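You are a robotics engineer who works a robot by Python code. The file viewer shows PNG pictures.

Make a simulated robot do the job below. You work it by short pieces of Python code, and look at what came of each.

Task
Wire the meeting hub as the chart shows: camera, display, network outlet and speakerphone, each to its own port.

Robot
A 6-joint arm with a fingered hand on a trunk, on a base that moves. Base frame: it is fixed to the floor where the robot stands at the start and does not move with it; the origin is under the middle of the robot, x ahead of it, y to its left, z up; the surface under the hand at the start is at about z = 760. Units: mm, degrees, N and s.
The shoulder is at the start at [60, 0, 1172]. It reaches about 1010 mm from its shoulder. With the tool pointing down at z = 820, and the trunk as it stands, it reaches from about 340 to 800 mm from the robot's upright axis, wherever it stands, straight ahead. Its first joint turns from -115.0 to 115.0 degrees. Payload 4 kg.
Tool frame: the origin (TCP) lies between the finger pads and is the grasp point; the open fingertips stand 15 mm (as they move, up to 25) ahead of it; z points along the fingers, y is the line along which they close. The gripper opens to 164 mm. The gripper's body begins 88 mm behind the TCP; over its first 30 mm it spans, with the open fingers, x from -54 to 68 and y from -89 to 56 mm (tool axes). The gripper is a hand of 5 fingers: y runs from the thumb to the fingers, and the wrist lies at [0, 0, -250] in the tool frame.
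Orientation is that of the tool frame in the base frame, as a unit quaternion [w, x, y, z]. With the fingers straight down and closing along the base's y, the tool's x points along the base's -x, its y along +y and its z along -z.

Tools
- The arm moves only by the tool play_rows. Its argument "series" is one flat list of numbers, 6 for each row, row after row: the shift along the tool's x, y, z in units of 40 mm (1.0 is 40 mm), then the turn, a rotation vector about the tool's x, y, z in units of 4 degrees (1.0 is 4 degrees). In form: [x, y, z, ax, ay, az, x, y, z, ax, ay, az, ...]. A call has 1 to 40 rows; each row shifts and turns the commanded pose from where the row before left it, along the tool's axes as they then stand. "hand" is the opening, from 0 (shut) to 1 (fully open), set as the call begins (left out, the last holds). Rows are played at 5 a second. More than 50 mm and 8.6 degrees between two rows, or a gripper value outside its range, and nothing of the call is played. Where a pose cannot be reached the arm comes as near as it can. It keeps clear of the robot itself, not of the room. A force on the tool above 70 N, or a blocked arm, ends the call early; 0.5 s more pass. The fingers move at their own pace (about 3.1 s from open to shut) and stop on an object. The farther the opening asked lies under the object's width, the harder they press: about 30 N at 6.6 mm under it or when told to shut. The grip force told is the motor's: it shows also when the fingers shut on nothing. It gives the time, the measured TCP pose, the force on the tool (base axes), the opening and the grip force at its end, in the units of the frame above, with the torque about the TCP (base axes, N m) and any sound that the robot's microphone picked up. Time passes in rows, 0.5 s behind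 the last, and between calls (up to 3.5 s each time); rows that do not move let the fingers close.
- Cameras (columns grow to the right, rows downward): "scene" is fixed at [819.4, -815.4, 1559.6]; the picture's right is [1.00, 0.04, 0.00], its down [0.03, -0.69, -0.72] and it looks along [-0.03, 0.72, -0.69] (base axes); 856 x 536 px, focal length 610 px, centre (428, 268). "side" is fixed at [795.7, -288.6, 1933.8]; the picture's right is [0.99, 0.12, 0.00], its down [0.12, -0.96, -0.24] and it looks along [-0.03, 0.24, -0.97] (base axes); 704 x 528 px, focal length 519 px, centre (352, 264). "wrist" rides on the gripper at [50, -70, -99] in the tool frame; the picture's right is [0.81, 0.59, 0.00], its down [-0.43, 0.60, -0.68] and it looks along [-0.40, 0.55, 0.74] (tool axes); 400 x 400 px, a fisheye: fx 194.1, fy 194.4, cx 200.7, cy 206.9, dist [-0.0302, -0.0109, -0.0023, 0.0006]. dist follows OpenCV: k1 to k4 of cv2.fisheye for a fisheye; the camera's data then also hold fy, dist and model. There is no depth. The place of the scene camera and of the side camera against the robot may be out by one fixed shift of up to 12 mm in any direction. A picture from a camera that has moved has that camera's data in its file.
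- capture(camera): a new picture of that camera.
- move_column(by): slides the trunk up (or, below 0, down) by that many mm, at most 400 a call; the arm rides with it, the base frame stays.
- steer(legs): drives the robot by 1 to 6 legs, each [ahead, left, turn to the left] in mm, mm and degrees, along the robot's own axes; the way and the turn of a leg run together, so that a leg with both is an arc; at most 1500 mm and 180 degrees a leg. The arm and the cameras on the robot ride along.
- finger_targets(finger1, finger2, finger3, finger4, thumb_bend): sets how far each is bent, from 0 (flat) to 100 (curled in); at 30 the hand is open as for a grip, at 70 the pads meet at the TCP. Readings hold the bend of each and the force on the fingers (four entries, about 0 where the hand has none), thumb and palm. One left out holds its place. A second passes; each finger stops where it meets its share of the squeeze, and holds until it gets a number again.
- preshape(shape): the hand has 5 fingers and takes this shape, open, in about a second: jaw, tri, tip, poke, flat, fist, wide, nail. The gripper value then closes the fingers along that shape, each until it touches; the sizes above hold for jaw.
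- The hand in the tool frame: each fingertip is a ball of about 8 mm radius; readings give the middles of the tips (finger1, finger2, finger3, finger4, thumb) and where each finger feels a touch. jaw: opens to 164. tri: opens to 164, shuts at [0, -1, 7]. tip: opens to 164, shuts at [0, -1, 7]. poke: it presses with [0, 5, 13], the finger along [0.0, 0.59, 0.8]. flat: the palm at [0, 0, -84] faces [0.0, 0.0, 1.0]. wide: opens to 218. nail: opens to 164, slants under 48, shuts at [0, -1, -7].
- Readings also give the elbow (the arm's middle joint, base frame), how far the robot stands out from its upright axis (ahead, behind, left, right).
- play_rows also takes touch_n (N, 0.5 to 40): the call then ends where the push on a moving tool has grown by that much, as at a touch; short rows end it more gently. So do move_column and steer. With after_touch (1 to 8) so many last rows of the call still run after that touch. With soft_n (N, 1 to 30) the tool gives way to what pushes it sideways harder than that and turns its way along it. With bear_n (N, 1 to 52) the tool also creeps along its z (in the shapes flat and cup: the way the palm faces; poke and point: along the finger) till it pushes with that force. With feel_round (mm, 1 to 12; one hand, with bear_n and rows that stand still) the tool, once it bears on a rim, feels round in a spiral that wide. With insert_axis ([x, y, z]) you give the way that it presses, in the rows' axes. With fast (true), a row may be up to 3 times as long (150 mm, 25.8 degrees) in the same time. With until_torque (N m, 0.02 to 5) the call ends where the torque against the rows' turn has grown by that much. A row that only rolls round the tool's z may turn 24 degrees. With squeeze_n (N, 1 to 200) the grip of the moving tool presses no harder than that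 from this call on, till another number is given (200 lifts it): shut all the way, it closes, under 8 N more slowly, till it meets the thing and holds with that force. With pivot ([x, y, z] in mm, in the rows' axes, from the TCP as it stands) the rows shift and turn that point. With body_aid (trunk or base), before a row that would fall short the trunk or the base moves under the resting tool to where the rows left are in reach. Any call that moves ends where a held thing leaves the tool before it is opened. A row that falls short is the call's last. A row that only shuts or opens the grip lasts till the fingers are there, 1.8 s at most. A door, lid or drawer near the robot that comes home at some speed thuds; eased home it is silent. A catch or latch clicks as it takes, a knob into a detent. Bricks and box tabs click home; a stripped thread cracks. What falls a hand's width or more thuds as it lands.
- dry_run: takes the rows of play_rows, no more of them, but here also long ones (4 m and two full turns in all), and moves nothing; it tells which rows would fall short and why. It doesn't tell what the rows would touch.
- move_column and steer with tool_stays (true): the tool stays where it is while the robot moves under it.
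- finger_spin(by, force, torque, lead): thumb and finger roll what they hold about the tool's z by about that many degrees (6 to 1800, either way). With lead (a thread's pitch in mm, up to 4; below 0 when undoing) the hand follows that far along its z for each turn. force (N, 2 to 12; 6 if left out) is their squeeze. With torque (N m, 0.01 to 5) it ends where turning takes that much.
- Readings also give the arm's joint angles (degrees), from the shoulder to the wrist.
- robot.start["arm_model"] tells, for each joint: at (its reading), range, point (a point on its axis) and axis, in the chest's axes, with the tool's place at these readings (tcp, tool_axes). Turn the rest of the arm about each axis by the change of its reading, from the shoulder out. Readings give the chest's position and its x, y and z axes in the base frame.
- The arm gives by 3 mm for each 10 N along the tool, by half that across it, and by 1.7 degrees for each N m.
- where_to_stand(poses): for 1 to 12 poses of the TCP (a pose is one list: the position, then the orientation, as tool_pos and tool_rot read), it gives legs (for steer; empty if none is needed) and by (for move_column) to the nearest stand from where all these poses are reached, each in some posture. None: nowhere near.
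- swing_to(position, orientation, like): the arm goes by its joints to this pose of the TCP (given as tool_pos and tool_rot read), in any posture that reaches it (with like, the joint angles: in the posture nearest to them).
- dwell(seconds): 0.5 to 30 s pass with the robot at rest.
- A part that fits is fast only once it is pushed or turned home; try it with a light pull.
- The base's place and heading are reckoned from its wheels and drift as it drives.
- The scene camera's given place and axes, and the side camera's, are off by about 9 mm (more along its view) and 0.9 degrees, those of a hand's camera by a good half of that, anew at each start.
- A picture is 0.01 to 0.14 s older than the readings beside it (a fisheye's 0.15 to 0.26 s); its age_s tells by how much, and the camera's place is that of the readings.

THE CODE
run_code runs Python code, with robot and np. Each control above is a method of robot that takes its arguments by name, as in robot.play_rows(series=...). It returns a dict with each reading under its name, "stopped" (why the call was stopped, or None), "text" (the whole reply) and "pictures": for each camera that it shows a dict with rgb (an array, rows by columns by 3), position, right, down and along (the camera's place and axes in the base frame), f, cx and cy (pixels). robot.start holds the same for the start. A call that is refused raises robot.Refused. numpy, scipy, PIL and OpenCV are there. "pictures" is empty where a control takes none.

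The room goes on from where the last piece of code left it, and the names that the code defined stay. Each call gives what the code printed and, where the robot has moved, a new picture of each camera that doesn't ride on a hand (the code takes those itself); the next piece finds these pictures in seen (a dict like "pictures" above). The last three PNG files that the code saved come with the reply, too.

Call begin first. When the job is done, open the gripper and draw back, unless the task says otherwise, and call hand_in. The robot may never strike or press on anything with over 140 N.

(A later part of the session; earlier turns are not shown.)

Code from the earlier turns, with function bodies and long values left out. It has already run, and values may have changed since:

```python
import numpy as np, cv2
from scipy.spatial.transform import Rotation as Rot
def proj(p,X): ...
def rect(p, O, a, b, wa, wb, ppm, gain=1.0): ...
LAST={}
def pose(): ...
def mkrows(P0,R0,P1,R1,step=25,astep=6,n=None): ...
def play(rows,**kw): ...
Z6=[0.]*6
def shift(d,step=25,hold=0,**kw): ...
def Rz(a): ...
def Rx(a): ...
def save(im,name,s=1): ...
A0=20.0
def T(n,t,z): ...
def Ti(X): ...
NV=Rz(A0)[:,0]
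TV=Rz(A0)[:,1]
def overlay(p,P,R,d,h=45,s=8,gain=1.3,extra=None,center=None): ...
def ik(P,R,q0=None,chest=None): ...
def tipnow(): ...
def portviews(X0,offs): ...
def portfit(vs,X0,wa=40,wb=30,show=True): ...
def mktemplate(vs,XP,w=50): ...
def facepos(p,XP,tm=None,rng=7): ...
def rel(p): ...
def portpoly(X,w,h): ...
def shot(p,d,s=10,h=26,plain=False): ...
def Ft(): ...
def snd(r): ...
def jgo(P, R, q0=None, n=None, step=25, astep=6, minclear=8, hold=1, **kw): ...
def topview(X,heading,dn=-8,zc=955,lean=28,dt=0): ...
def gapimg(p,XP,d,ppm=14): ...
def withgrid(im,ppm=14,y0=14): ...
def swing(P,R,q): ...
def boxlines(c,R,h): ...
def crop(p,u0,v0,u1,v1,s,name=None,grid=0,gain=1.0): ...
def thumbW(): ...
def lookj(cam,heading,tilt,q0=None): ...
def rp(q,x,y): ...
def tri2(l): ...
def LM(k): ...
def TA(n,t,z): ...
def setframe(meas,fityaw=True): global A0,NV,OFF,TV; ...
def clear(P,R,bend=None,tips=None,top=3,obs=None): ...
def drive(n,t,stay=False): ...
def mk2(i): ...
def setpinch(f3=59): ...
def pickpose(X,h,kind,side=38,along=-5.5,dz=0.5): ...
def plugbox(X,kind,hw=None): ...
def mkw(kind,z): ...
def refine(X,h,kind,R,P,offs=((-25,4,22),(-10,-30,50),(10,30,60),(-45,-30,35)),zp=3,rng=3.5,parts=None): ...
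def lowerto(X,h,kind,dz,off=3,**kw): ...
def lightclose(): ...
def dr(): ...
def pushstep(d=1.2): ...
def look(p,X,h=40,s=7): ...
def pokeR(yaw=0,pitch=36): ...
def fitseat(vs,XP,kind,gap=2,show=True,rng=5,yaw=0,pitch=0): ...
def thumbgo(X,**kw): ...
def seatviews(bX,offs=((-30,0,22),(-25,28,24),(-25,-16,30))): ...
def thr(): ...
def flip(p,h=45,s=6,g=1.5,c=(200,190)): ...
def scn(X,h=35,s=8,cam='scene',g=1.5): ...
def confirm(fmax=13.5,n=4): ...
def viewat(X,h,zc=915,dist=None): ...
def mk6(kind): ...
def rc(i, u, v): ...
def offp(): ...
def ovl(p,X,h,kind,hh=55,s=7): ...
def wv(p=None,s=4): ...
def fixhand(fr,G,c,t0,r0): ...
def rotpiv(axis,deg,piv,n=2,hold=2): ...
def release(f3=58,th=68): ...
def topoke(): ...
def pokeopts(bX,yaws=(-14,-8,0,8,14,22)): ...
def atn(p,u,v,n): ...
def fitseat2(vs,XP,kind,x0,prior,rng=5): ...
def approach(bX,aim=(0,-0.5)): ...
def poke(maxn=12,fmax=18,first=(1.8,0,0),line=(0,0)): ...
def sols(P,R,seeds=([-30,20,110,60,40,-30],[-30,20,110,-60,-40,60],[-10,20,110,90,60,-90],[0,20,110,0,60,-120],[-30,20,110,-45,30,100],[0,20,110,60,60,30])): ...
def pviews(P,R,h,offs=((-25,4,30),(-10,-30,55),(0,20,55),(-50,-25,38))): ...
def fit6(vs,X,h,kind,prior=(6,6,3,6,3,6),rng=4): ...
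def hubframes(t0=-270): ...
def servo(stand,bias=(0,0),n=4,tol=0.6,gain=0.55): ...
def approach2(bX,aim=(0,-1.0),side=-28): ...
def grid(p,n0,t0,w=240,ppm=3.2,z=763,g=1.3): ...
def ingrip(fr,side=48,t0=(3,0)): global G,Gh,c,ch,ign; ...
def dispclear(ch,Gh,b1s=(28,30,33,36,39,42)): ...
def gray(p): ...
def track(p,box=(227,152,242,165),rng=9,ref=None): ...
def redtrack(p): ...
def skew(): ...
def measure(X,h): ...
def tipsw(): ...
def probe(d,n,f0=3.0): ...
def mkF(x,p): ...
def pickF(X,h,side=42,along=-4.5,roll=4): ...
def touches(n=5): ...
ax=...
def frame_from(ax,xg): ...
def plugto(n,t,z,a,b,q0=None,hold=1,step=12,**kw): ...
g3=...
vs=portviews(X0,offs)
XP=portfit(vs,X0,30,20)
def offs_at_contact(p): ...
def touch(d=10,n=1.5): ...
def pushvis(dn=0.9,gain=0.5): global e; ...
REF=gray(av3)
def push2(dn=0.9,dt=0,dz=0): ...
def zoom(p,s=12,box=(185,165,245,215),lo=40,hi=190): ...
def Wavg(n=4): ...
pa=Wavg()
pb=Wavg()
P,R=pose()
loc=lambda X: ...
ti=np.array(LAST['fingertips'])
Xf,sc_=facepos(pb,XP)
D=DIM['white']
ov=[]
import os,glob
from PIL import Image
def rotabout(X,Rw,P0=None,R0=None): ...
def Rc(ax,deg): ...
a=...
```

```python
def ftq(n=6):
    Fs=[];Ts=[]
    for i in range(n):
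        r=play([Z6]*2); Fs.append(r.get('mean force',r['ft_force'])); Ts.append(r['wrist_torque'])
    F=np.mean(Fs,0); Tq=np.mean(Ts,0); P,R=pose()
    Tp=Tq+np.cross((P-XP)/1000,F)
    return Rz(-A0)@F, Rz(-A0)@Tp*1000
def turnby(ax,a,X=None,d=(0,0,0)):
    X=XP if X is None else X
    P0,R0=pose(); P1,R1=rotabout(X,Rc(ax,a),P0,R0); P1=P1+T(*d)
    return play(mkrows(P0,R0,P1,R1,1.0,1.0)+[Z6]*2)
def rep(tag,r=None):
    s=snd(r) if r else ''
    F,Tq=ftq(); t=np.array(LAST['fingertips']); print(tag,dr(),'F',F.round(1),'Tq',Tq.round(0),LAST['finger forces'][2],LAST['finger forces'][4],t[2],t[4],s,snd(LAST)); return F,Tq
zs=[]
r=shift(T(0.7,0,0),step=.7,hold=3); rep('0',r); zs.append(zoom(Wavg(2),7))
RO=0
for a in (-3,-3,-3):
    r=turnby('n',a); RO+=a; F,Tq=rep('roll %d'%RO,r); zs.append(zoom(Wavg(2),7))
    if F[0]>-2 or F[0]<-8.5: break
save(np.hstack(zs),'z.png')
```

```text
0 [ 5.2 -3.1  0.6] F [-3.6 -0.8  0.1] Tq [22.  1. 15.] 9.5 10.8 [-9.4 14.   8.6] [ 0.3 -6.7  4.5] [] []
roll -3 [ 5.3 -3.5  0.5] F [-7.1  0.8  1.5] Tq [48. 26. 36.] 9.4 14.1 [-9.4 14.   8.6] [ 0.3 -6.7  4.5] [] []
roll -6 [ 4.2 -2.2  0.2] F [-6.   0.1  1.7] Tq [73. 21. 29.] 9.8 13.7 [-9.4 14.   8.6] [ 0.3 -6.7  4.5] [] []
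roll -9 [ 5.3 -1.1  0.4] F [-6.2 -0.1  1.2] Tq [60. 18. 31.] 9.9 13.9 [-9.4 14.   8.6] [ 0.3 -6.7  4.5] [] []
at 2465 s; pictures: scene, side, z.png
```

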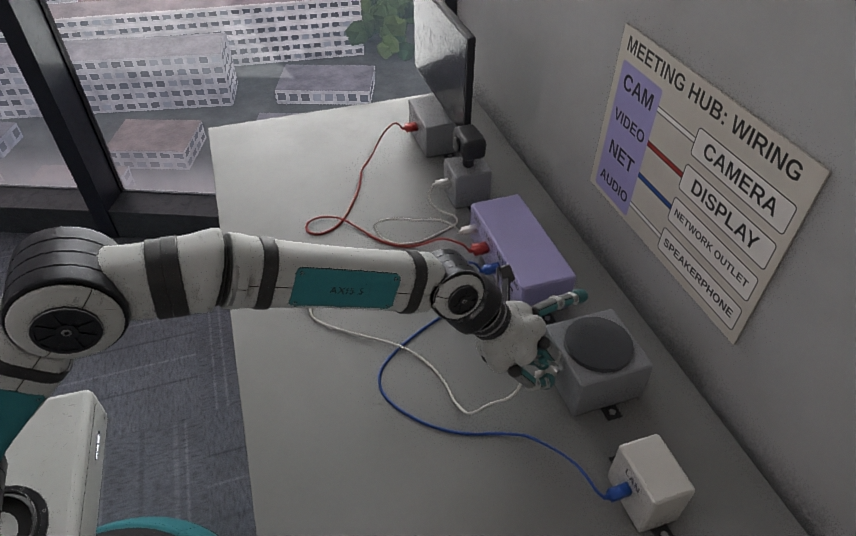

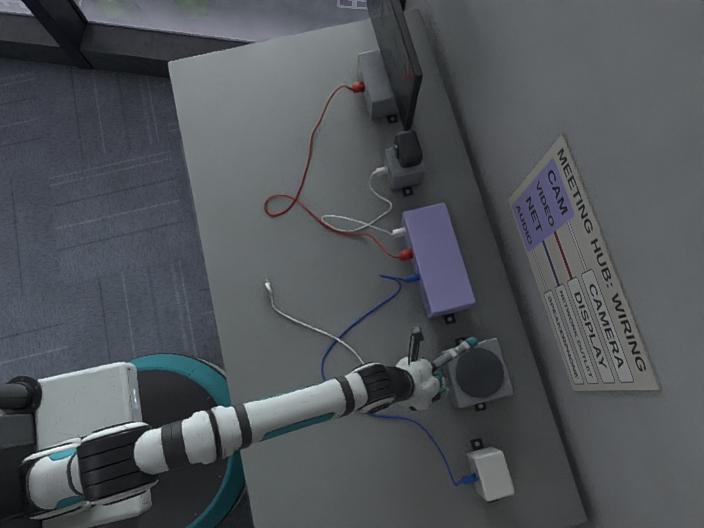

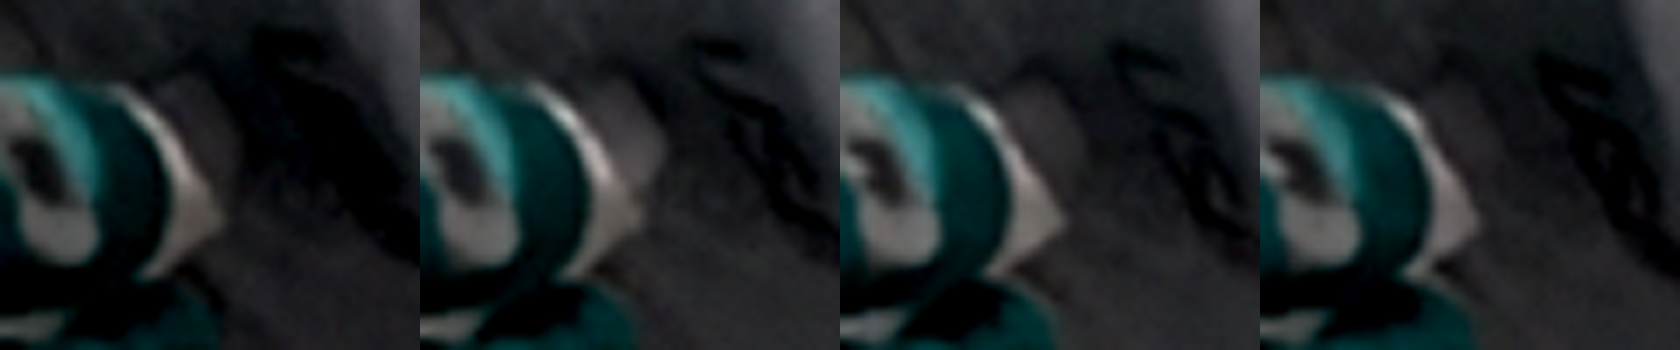

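```python
zs=[]
for a in (4,4,3,3,3,3):
    r=turnby('n',a); RO+=a; F,Tq=rep('roll %d'%RO,r); zs.append(zoom(Wavg(2),5,lo=20))
    if F[0]>-1.5 or F[0]<-9: break
save(np.hstack(zs),'z.png')
```

```text
roll -5 [ 5.2 -1.5  1. ] F [-3.3 -1.2  0.6] Tq [23. 15.  7.] 9.3 10.2 [-9.4 14.   8.6] [ 0.3 -6.7  4.5] [] []
roll -1 [ 6.2 -2.   0.3] F [-6.1 -0.6 -0.1] Tq [ 4.  9. 36.] 9.3 11.0 [-7.6 14.7  9.3] [ 0.3 -6.7  4.5] [] []
roll 2 [ 5.3 -2.9 -1.3] F [-7.7  0.8  0.7] Tq [14. 24. 41.] 9.0 12.2 [-7.6 14.7  9.3] [ 0.3 -6.7  4.5] [] []
roll 5 [ 6.3 -1.4 -0.5] F [-5.9 -1.   0.2] Tq [-3.  9. 21.] 9.5 10.6 [-7.6 14.7  9.3] [ 0.3 -6.7  4.5] [] []
roll 8 [ 7.1 -1.5  1.2] F [-4.5  0.7  0.4] Tq [32. 10.  7.] 8.9 11.3 [-7.9 13.2  8.2] [ 0.9 -7.2  5.7] [] []
roll 11 [ 6.3 -1.8 -0.8] F [-2.5  0.2  0.2] Tq [ 4.  9. 16.] 9.0 10.9 [-6.6 12.3  6.9] [ 0.9 -7.2  5.7] [] []
at 2491 s; pictures: scene, side, z.png
```

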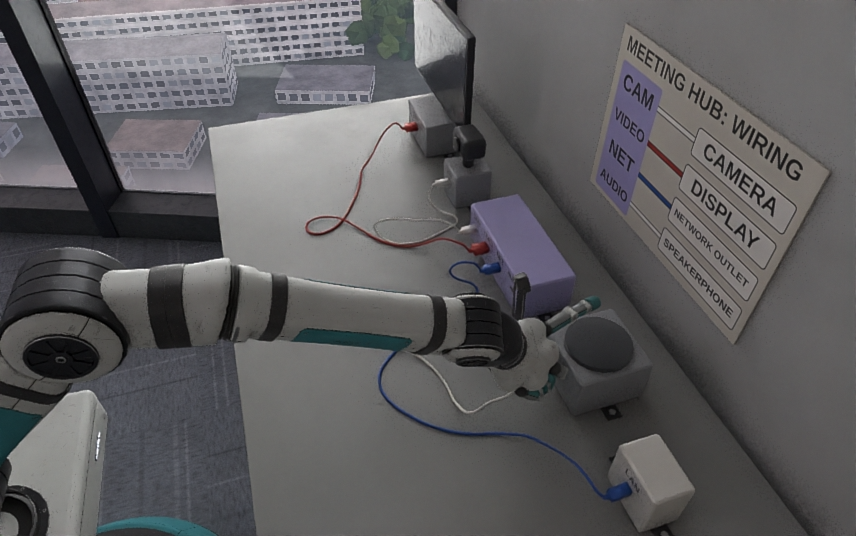

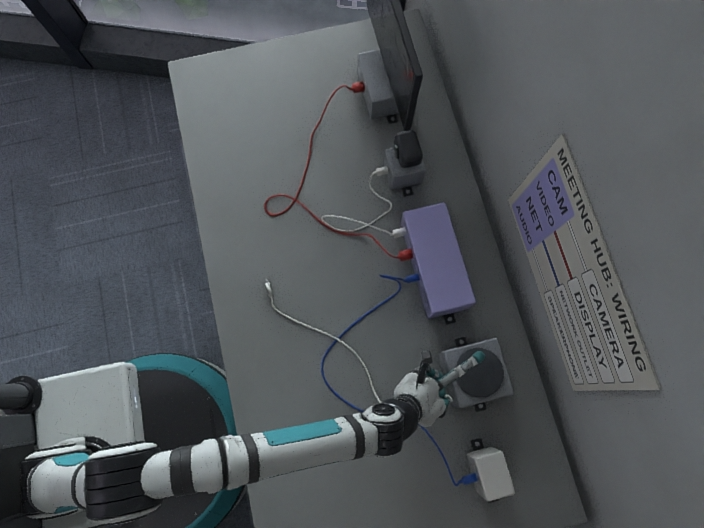

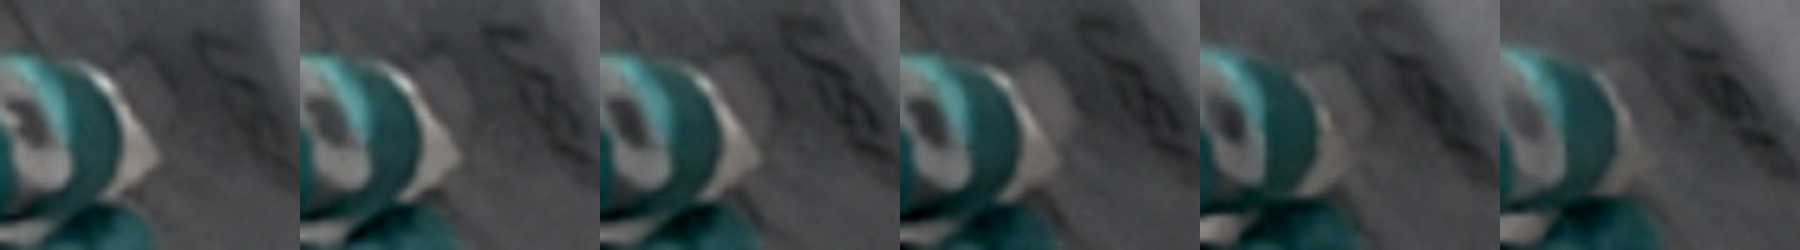

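```python
pc=Wavg(4)
save(np.hstack([zoom(pc,12,(175,160,245,220),20,170),cv2.resize(pc['rgb'],(720,720),interpolation=cv2.INTER_CUBIC)]),'z.png')
ims=[]
for q in vs:
    im=rect(q,XP,-TV,[0,0,-1],30,24,7,1.0).astype(float); lo,hi=np.percentile(im,1),np.percentile(im,80)
    ims.append(np.clip((im-lo)/(hi-lo+1)*200,0,255).astype(np.uint8)); print(loc(q['position']))
save(np.vstack([np.hstack(ims[:4]),np.hstack(ims[4:8])]),'pv.png')
print(touches())
```

```text
[-115.4   75.   157.6]
[-112.7   40.6  137.6]
[-128.6   63.1  128.1]
[-106.3   98.5  134.2]
[-127.4   25.9  144.4]
[-99.1  60.6 141. ]
[-96.1  51.2 122.1]
[-86.   72.2 120.3]
[[-6.52  7.2   8.94]
 [-1.94 -7.06 14.38]]
at 2492 s; pictures: scene, side, z.png, pv.png
```

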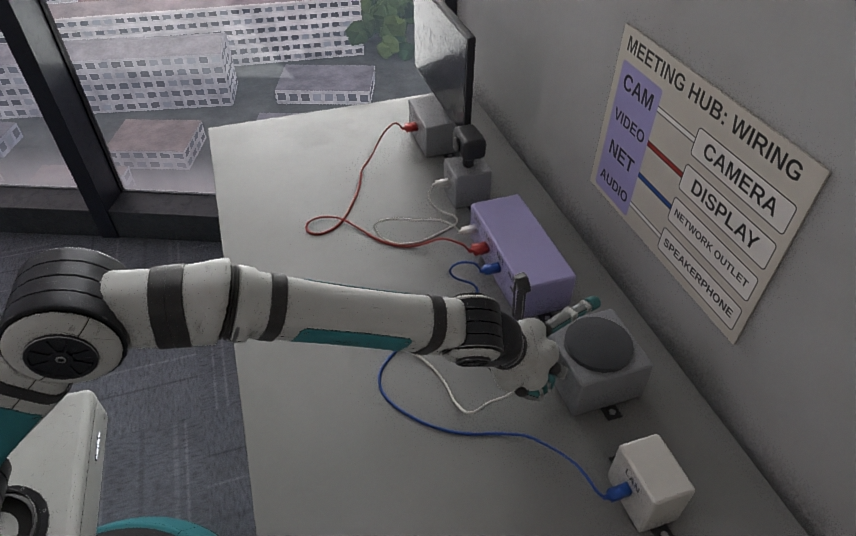

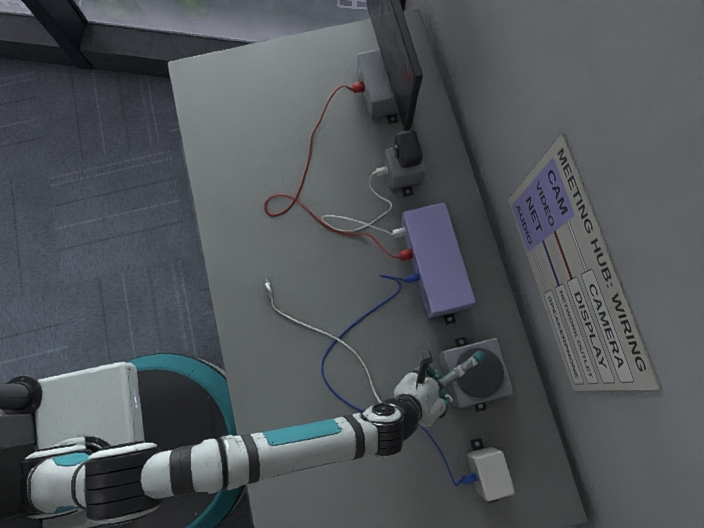

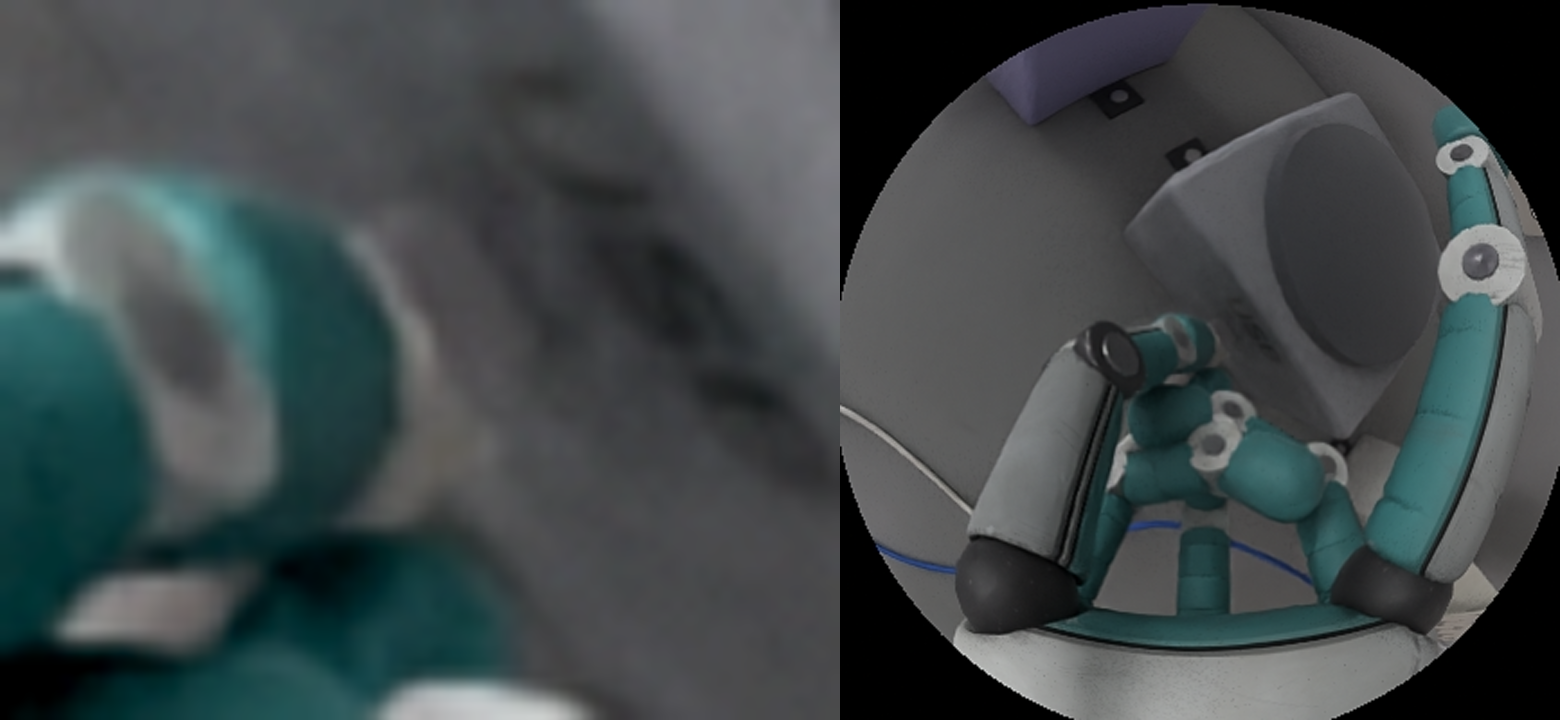

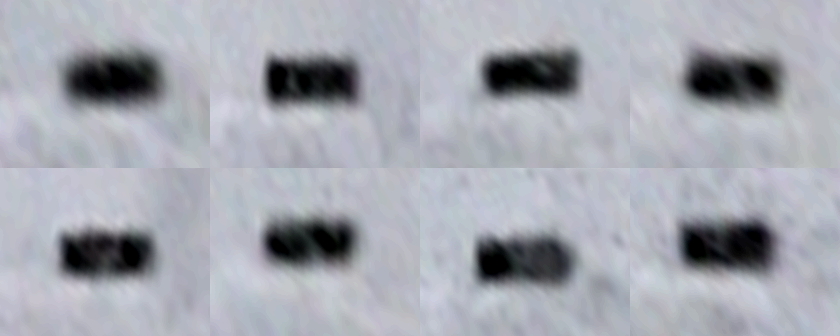

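```python
zs=[zoom(pc,9,(180,160,240,215),20,170)]
for d in (1.5,2,4):
    r=shift(T(-d,0,0),step=.7,hold=2); rep('back',r); q=Wavg(3); zs.append(zoom(q,9,(180,160,240,215),20,170))
save(np.hstack(zs[:3]),'z.png'); save(zoom(q,12,(175,150,255,220),20,170),'z2.png')
print(touches())
```

```text
back [ 5.8 -2.1 -1. ] F [ 0.5 -0.1  0.3] Tq [29.  8. -5.] 8.6 10.0 [-5.7 12.5  8.1] [ 0.9 -7.2  5.7] [] []
back [ 5.6 -1.9 -1.4] F [0.7 0.3 0.3] Tq [ 27. -13.  -2.] 8.0 9.8 [-5.7 12.5  8.1] [ 0.9 -7.2  5.7] [] []
back [ 1.1 -0.9  0.5] F [-0.1  0.1 -0.3] Tq [ 14.  -5. -16.] 8.6 9.6 [-4.8 12.4  7.1] [ 0.9 -7.2  5.7] [] []
[[-5.14  6.7   9.14]
 [-1.08 -8.22 14.14]]
at 2506 s; pictures: scene, side, z.png, z2.png
```

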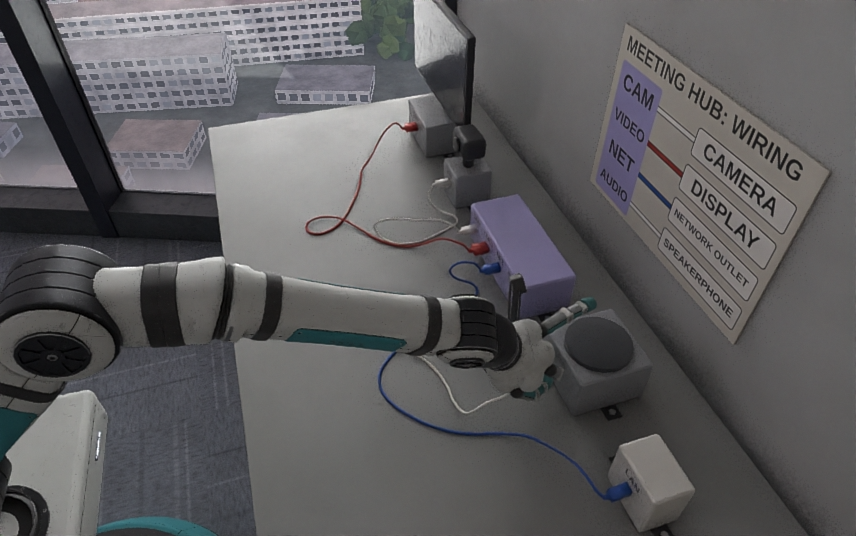

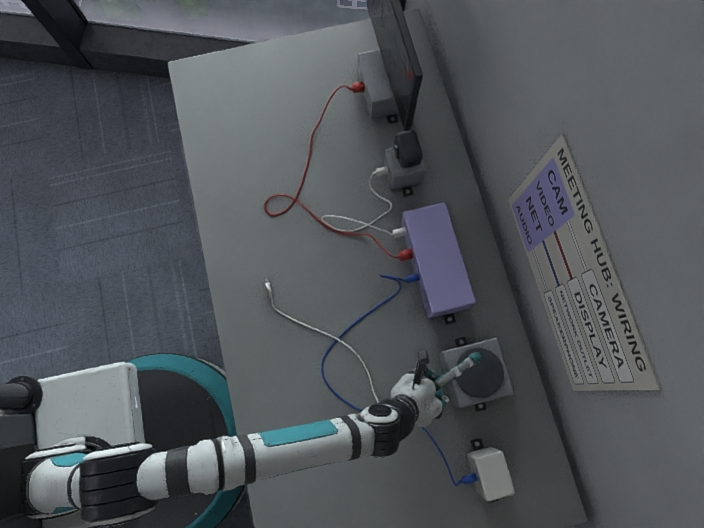

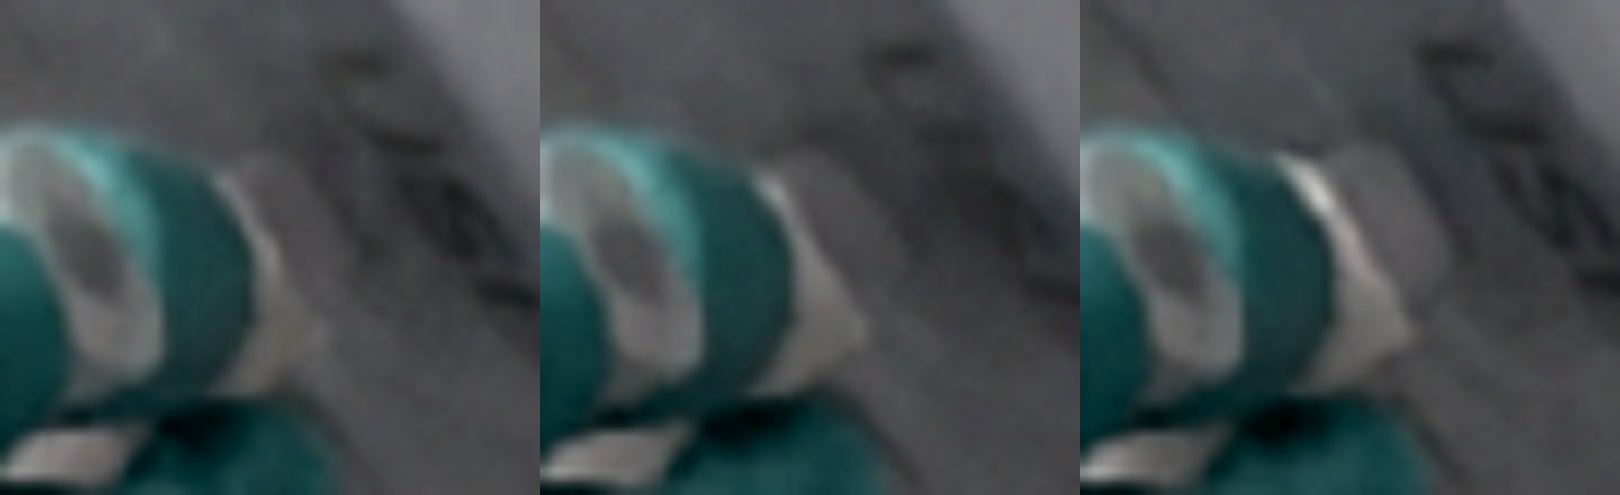

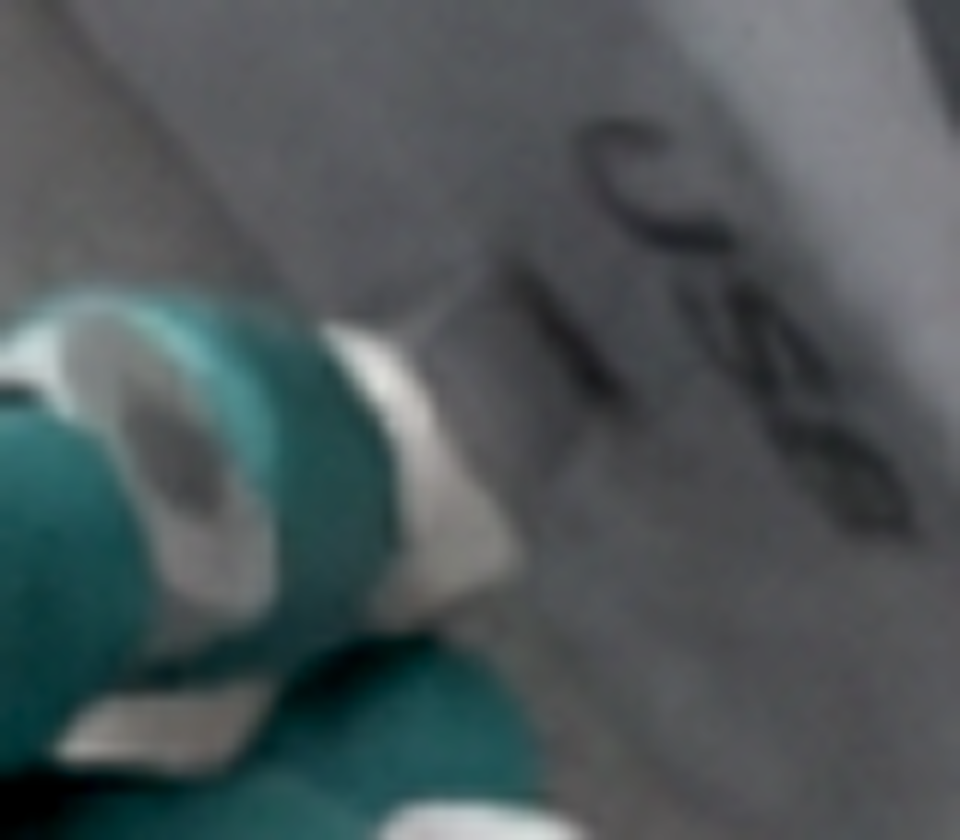

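```python
import matplotlib; matplotlib.use('Agg'); import matplotlib.pyplot as plt
def faceim(p,ppm=10,wa=44,wb=44):
    Xf,s=facepos(p,XP); return rect(p,Xf,-TV,[0,0,-1],wa,wb,ppm,1.0).astype(float),Xf,s
fig,ax=plt.subplots(1,1,figsize=(10,5)); ims=[]
for nm,pp in (('pa',pa),('pb',pb),('pc',pc),('free',q),('v7',vs[7]),('v6',vs[6])):
    im,Xf,s=faceim(pp); g=im.mean(2); pr=g[:,190:250].mean(1); zz=22-np.arange(440)/10
    ref=np.median(g[130:180,60:380]); ax.plot(zz,pr/ref,label=nm); print(nm,loc(Xf),s)
    v=np.clip((im/ref-0.5)*220,0,255).astype(np.uint8); cv2.rectangle(v,(220-67,220-30),(220+67,220+30),(255,255,0),1); ims.append(v)
ax.set_xlim(-16,16); ax.set_ylim(0.3,1.6); ax.grid(); ax.legend(); fig.savefig('pr.png',dpi=90)
save(np.vstack([np.hstack(ims[:3]),np.hstack(ims[3:])]),'f.png')
P,R=pose(); ti=np.array(LAST['fingertips']); print([loc(P+R@c) for c in touches()],loc(P+R@ti[2]),loc(P+R@ti[4]))
```

```text
Traceback (most recent call last):
  File "code317", line 1, in <module>
    import matplotlib; matplotlib.use('Agg'); import matplotlib.pyplot as plt
    ^^^^^^^^^^^^^^^^^
ModuleNotFoundError: No module named 'matplotlib'
at 2506 s; pictures: none, as the robot has not moved
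```

```python
def faceim(p,ppm=10,wa=44,wb=44):
    Xf,s=facepos(p,XP); return rect(p,Xf,-TV,[0,0,-1],wa,wb,ppm,1.0).astype(float),Xf,s
ims=[]
print('z     ',np.arange(9,-13,-1))
for nm,pp in (('pa',pa),('pb',pb),('pc',pc),('free',q),('v7',vs[7]),('v6',vs[6])):
    im,Xf,s=faceim(pp); g=im.mean(2); pr=g[:,190:250].mean(1)
    ref=np.median(g[130:180,60:380]); print(nm,loc(Xf),'%.2f'%s,(100*pr[130:350:10]/ref).round().astype(int).tolist())
    v=np.ascontiguousarray(np.clip((im/ref-0.5)*220,0,255).astype(np.uint8)); cv2.rectangle(v,(220-67,220-30),(220+67,220+30),(255,255,0),1); ims.append(v)
save(np.vstack([np.hstack(ims[:3]),np.hstack(ims[3:])]),'f.png')
P,R=pose(); ti=np.array(LAST['fingertips']); print([loc(P+R@c) for c in touches()],loc(P+R@ti[2]),loc(P+R@ti[4]))
```

```text
z      [  9   8   7   6   5   4   3   2   1   0  -1  -2  -3  -4  -5  -6  -7  -8  -9 -10 -11 -12]
pa [-0.   1.2  0.6] 0.73 [93, 95, 95, 95, 94, 93, 95, 100, 106, 112, 116, 119, 121, 121, 122, 122, 122, 122, 121, 119, 118, 116]
pb [-0.   1.4  1.9] 0.72 [97, 96, 96, 94, 91, 89, 90, 96, 104, 111, 116, 118, 119, 119, 119, 120, 119, 119, 118, 117, 116, 114]
pc [0.  0.5 0.9] 0.69 [97, 97, 97, 95, 93, 91, 92, 95, 100, 105, 109, 112, 112, 113, 114, 114, 115, 116, 117, 117, 119, 122]
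free [0.  0.8 1.6] 0.79 [97, 97, 96, 96, 94, 90, 83, 74, 67, 63, 63, 68, 74, 80, 86, 90, 93, 95, 98, 100, 102, 104]
v7 [-0.   1.   0.9] 0.98 [99, 99, 99, 100, 98, 88, 69, 52, 47, 46, 44, 49, 67, 88, 101, 104, 103, 100, 96, 94, 92, 91]
v6 [ 0.   0.3 -1.2] 0.97 [102, 102, 101, 102, 100, 90, 71, 52, 45, 44, 41, 47, 68, 88, 96, 97, 96, 95, 93, 93, 94, 95]
[array([-25.4,  -4.6,   1.5]), array([-20.7,  10.9,   2.4])] [-25.4 -10.4   2.4] [-23.8   8.5  10.1]
at 2508 s; pictures: scene, side, f.png
```

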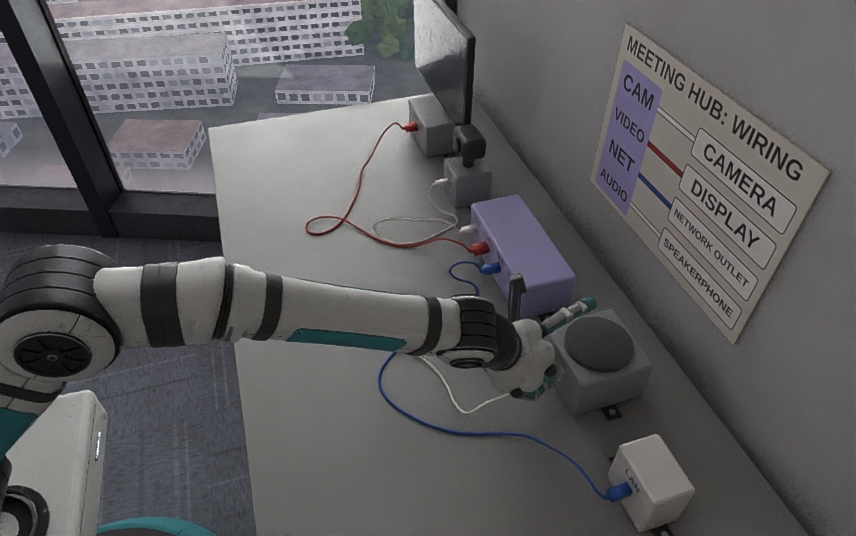

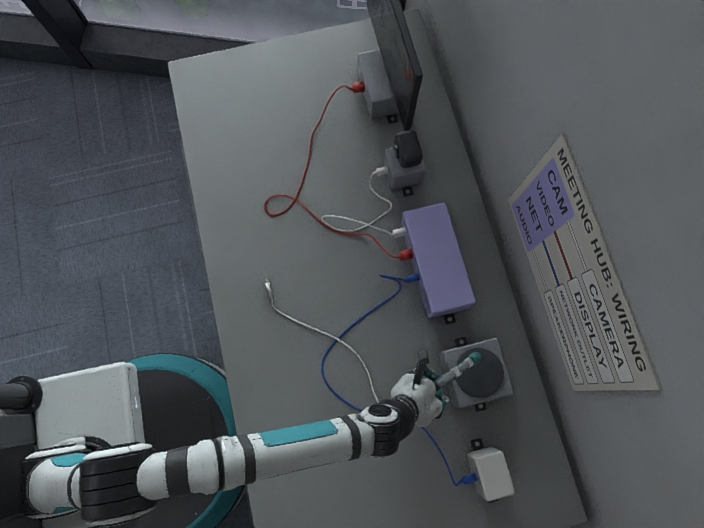

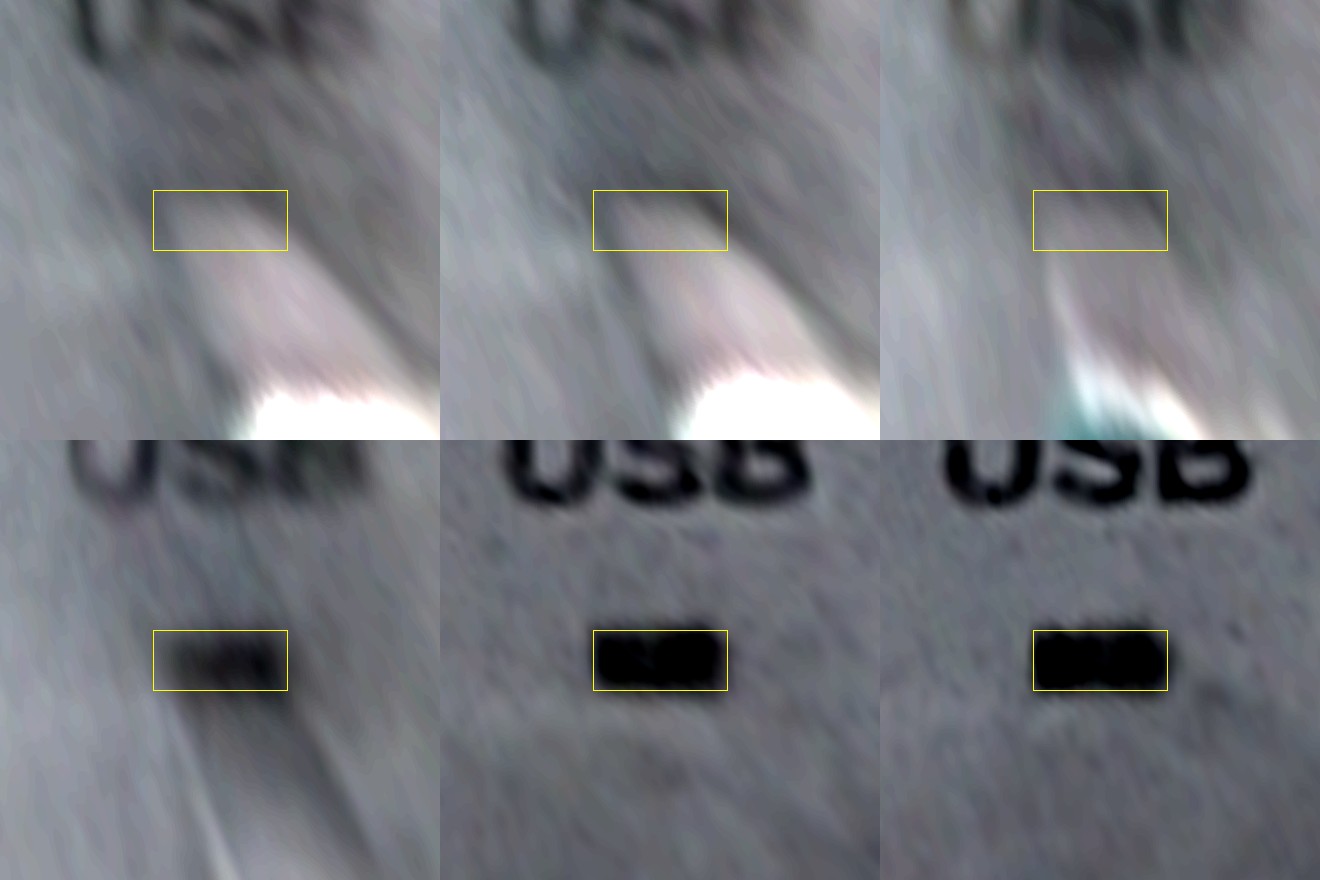

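```python
def fview(pp,ppm=10):
    im,Xf,s=faceim(pp,ppm,44,56); g=im.mean(2); h,w=g.shape
    ref=np.median(g[h//2-9*ppm:h//2-4*ppm,6*ppm:-6*ppm])
    v=np.ascontiguousarray(np.clip((im/ref-0.5)*220,0,255).astype(np.uint8)); cv2.rectangle(v,(w//2-67,h//2-30),(w//2+67,h//2+30),(255,255,0),1)
    print('  face',loc(Xf),'%.2f'%s,(100*g[h//2-60:h//2+60:10,w//2-30:w//2+30].mean(1)/ref).round().astype(int).tolist())
    return v
def st(tag,r=None):
    t=np.array(LAST['fingertips']); print(tag,dr(),Ft().round(1),LAST['finger forces'][2],LAST['finger forces'][4],'%.1f'%np.linalg.norm(t[2]-t[4]),snd(r) if r else '',r['stopped'] if r else '')
ims=[]
r=shift(T(0,-1.8,-0.3),step=.7,hold=2); st('side',r); ims.append(fview(Wavg(2)))
r=shift(T(2.5,0,0),step=.7,hold=2,touch_n=1.5); st('fw',r); ims.append(fview(Wavg(2)))
r=shift(T(4,0,0),step=.6,hold=2,touch_n=1.5); st('fw',r); play([Z6]*2); st('rest'); q=Wavg(3); ims.append(fview(q))
save(np.hstack(ims),'f.png'); save(zoom(q,12,(175,150,255,220),20,170),'z2.png')
```

```text
side [ 0.6 -4.6 -0.5] [ 0.3 -0.1 -0.5] 8.6 9.6 20.5 [] None
  face [-0.   0.8  3.2] 0.79 [98, 95, 89, 81, 71, 62, 58, 60, 65, 71, 78, 86]
fw [ 2.8 -1.9 -0.7] [-1.2  0.2  0. ] 8.5 9.8 20.5 [] None
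  face [ 0.   0.4 -0.2] 0.73 [88, 86, 82, 76, 71, 69, 72, 77, 83, 89, 93, 96]
fw [ 3.1 -2.  -1.1] [-0.8 -0.2 -0.9] 9.0 9.6 20.6 [] stopped in row 4: the force on the tool changed by as much as was asked; the commanded pose now lies on the row's line, as far along as the tool got
rest [ 3.  -1.9 -1.1] [-0.8  0.1  0.2] 8.9 9.7 20.6  
  face [ 0.   0.5 -0.4] 0.76 [89, 87, 84, 81, 79, 80, 85, 92, 98, 103, 107, 110]
at 2512 s; pictures: scene, side, f.png, z2.png
```

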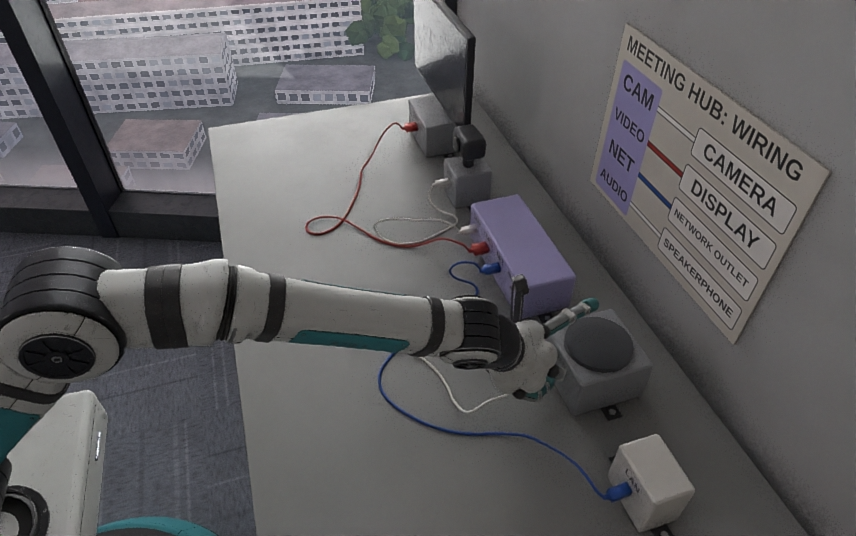

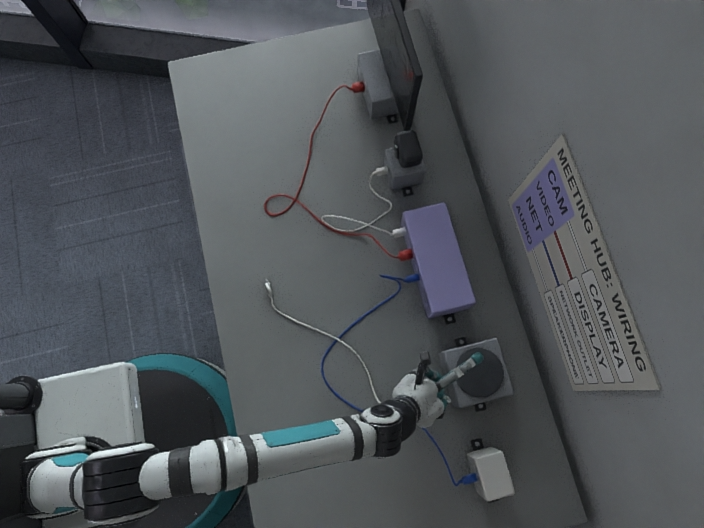

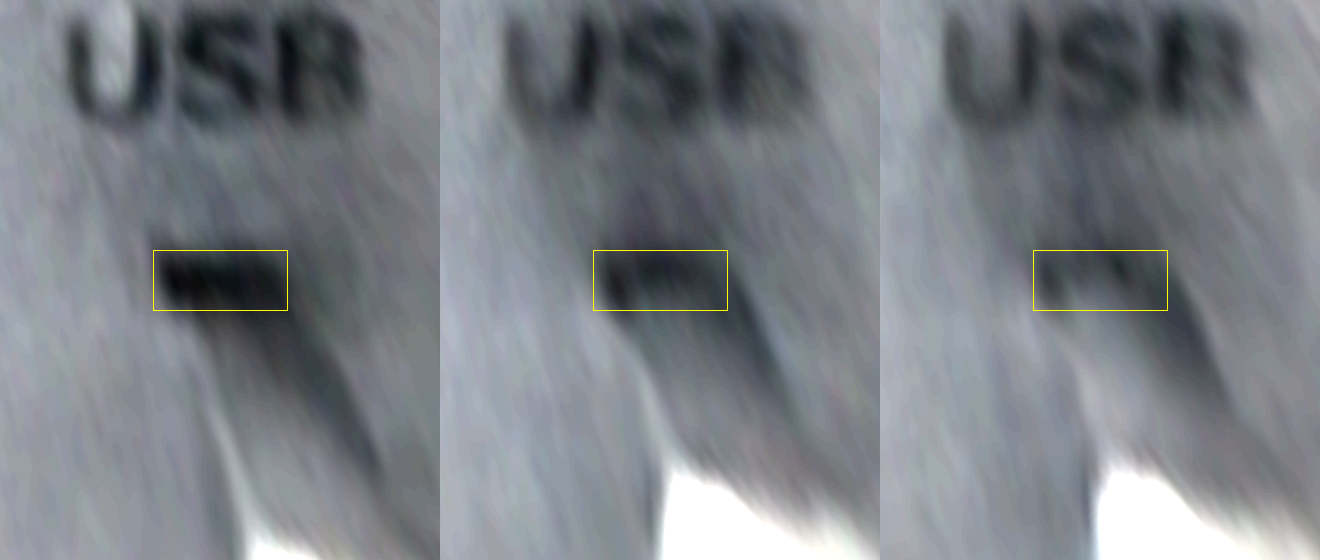

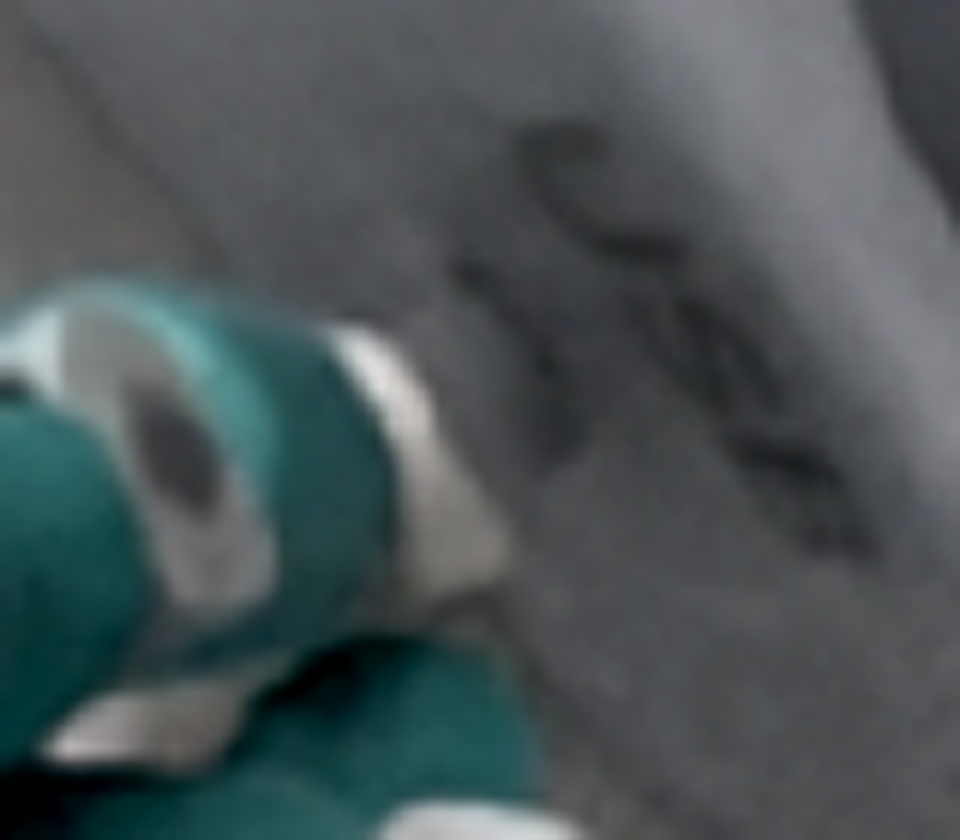

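```python
ims=[]
for i in range(3):
    r=shift(T(0.8,0,0.2),step=.5,hold=3); st('fw',r); q=Wavg(3); ims.append(fview(q))
    if Ft()[0]<-2.2: break
rep('now')
save(np.hstack(ims),'f.png'); save(zoom(q,12,(175,150,255,220),20,170),'z2.png')
```

```text
fw [ 3.2 -2.  -0.4] [-1.5  0.5 -0.6] 8.8 10.2 20.6 [] None
  face [ 0.   0.4 -0.5] 0.78 [93, 91, 89, 88, 86, 85, 84, 85, 87, 88, 89, 91]
fw [ 3.8 -3.2 -1.2] [-4.3  1.1 -0.2] 8.9 10.5 20.6 [] None
  face [-0.   1.1  0.1] 0.74 [94, 92, 90, 87, 85, 85, 86, 89, 92, 93, 95, 96]
now [ 3.8 -3.2 -1.3] F [-4.4  1.4 -0.4] Tq [ 16. -18. -22.] 9.0 10.6 [-6.  11.4  6.9] [-0.2 -8.3  5.6]  []
at 2517 s; pictures: scene, side, f.png, z2.png
```

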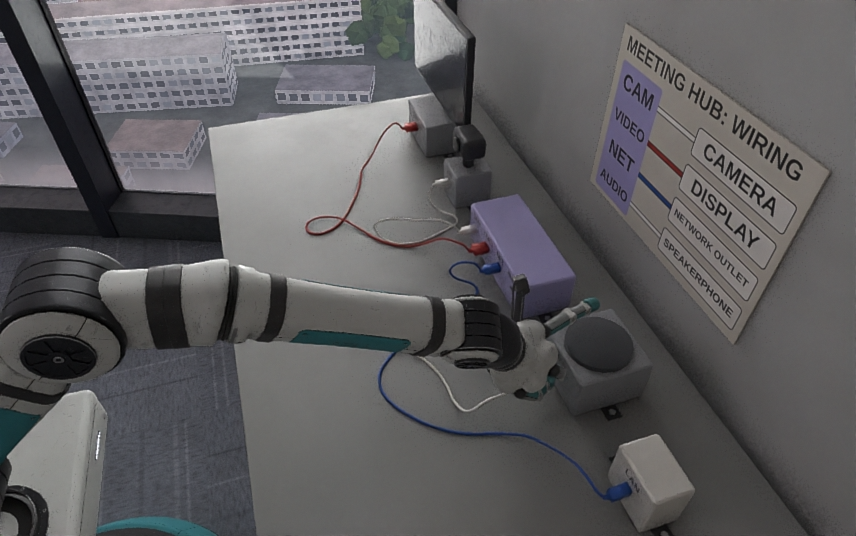

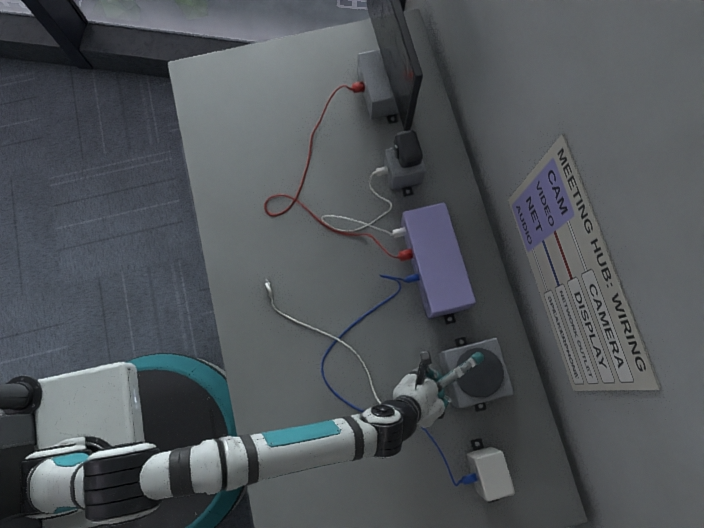

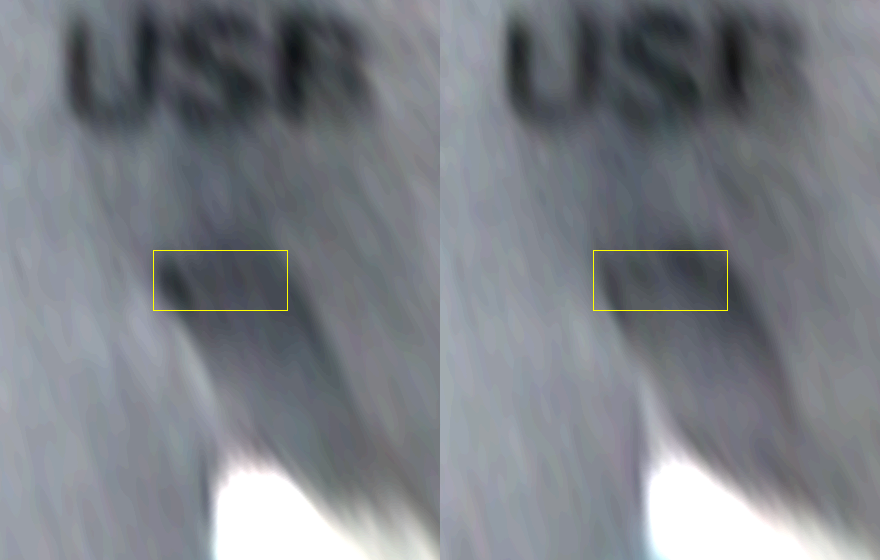

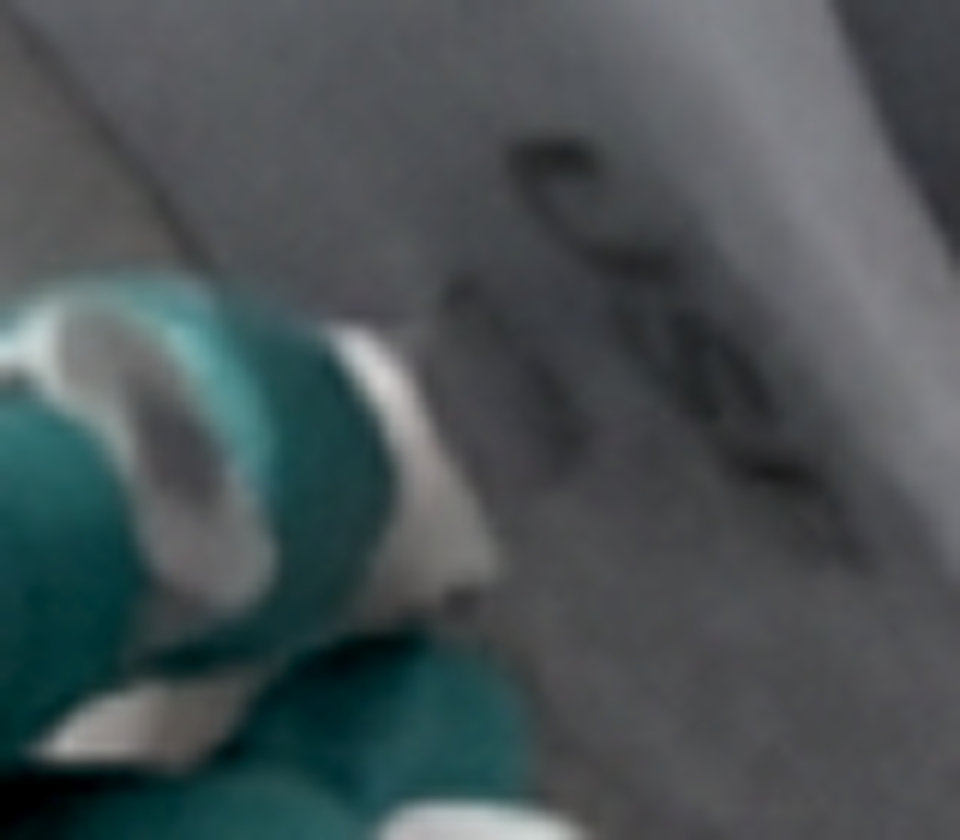

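```python
ims=[]
r=shift(T(-1.3,0,0),step=.6,hold=2); st('ease',r)
P1,R1=rotabout(XP,Rc('z',6)); print(clear(P1+NV*6,R1,top=3))
r=turnby('z',6,d=(0,0.9,0)); st('yaw',r); q=Wavg(3); ims.append(fview(q))
for i in range(3):
    r=shift(T(0.8,0,0),step=.5,hold=3); st('fw',r); q=Wavg(3); ims.append(fview(q))
    if Ft()[0]<-3: break
rep('now')
save(np.hstack(ims),'f.png'); save(zoom(q,12,(175,150,255,220),20,170),'z2.png')
```

```text
ease [ 3.7 -3.3 -0.7] [-3.   0.8 -0.9] 9.5 10.5 20.6 [] None
[('spk', 'f3tip', 7.6), ('spk', 'f5tip', 7.8), ('spk', 'f2prox', 9.0)]
yaw [ 4.  -2.1  0.5] [-2.5 -0.4 -0.8] 9.8 9.9 20.6 [] None
  face [-0.  -0.3 -1.4] 0.83 [93, 90, 86, 82, 81, 82, 85, 89, 93, 95, 98, 100]
fw [ 4.  -2.1  0.5] [-3.1 -0.3 -0.2] 9.7 9.9 20.6 [] None
  face [ 0.  -0.3 -1.5] 0.82 [94, 92, 89, 86, 85, 86, 89, 92, 95, 98, 100, 101]
now [ 4.  -2.1  0.5] F [-2.6 -0.5 -0.5] Tq [  5.  -1. -18.] 9.7 9.9 [-6.  11.4  6.9] [-0.2 -8.3  5.6]  []
at 2524 s; pictures: scene, side, f.png, z2.png
```

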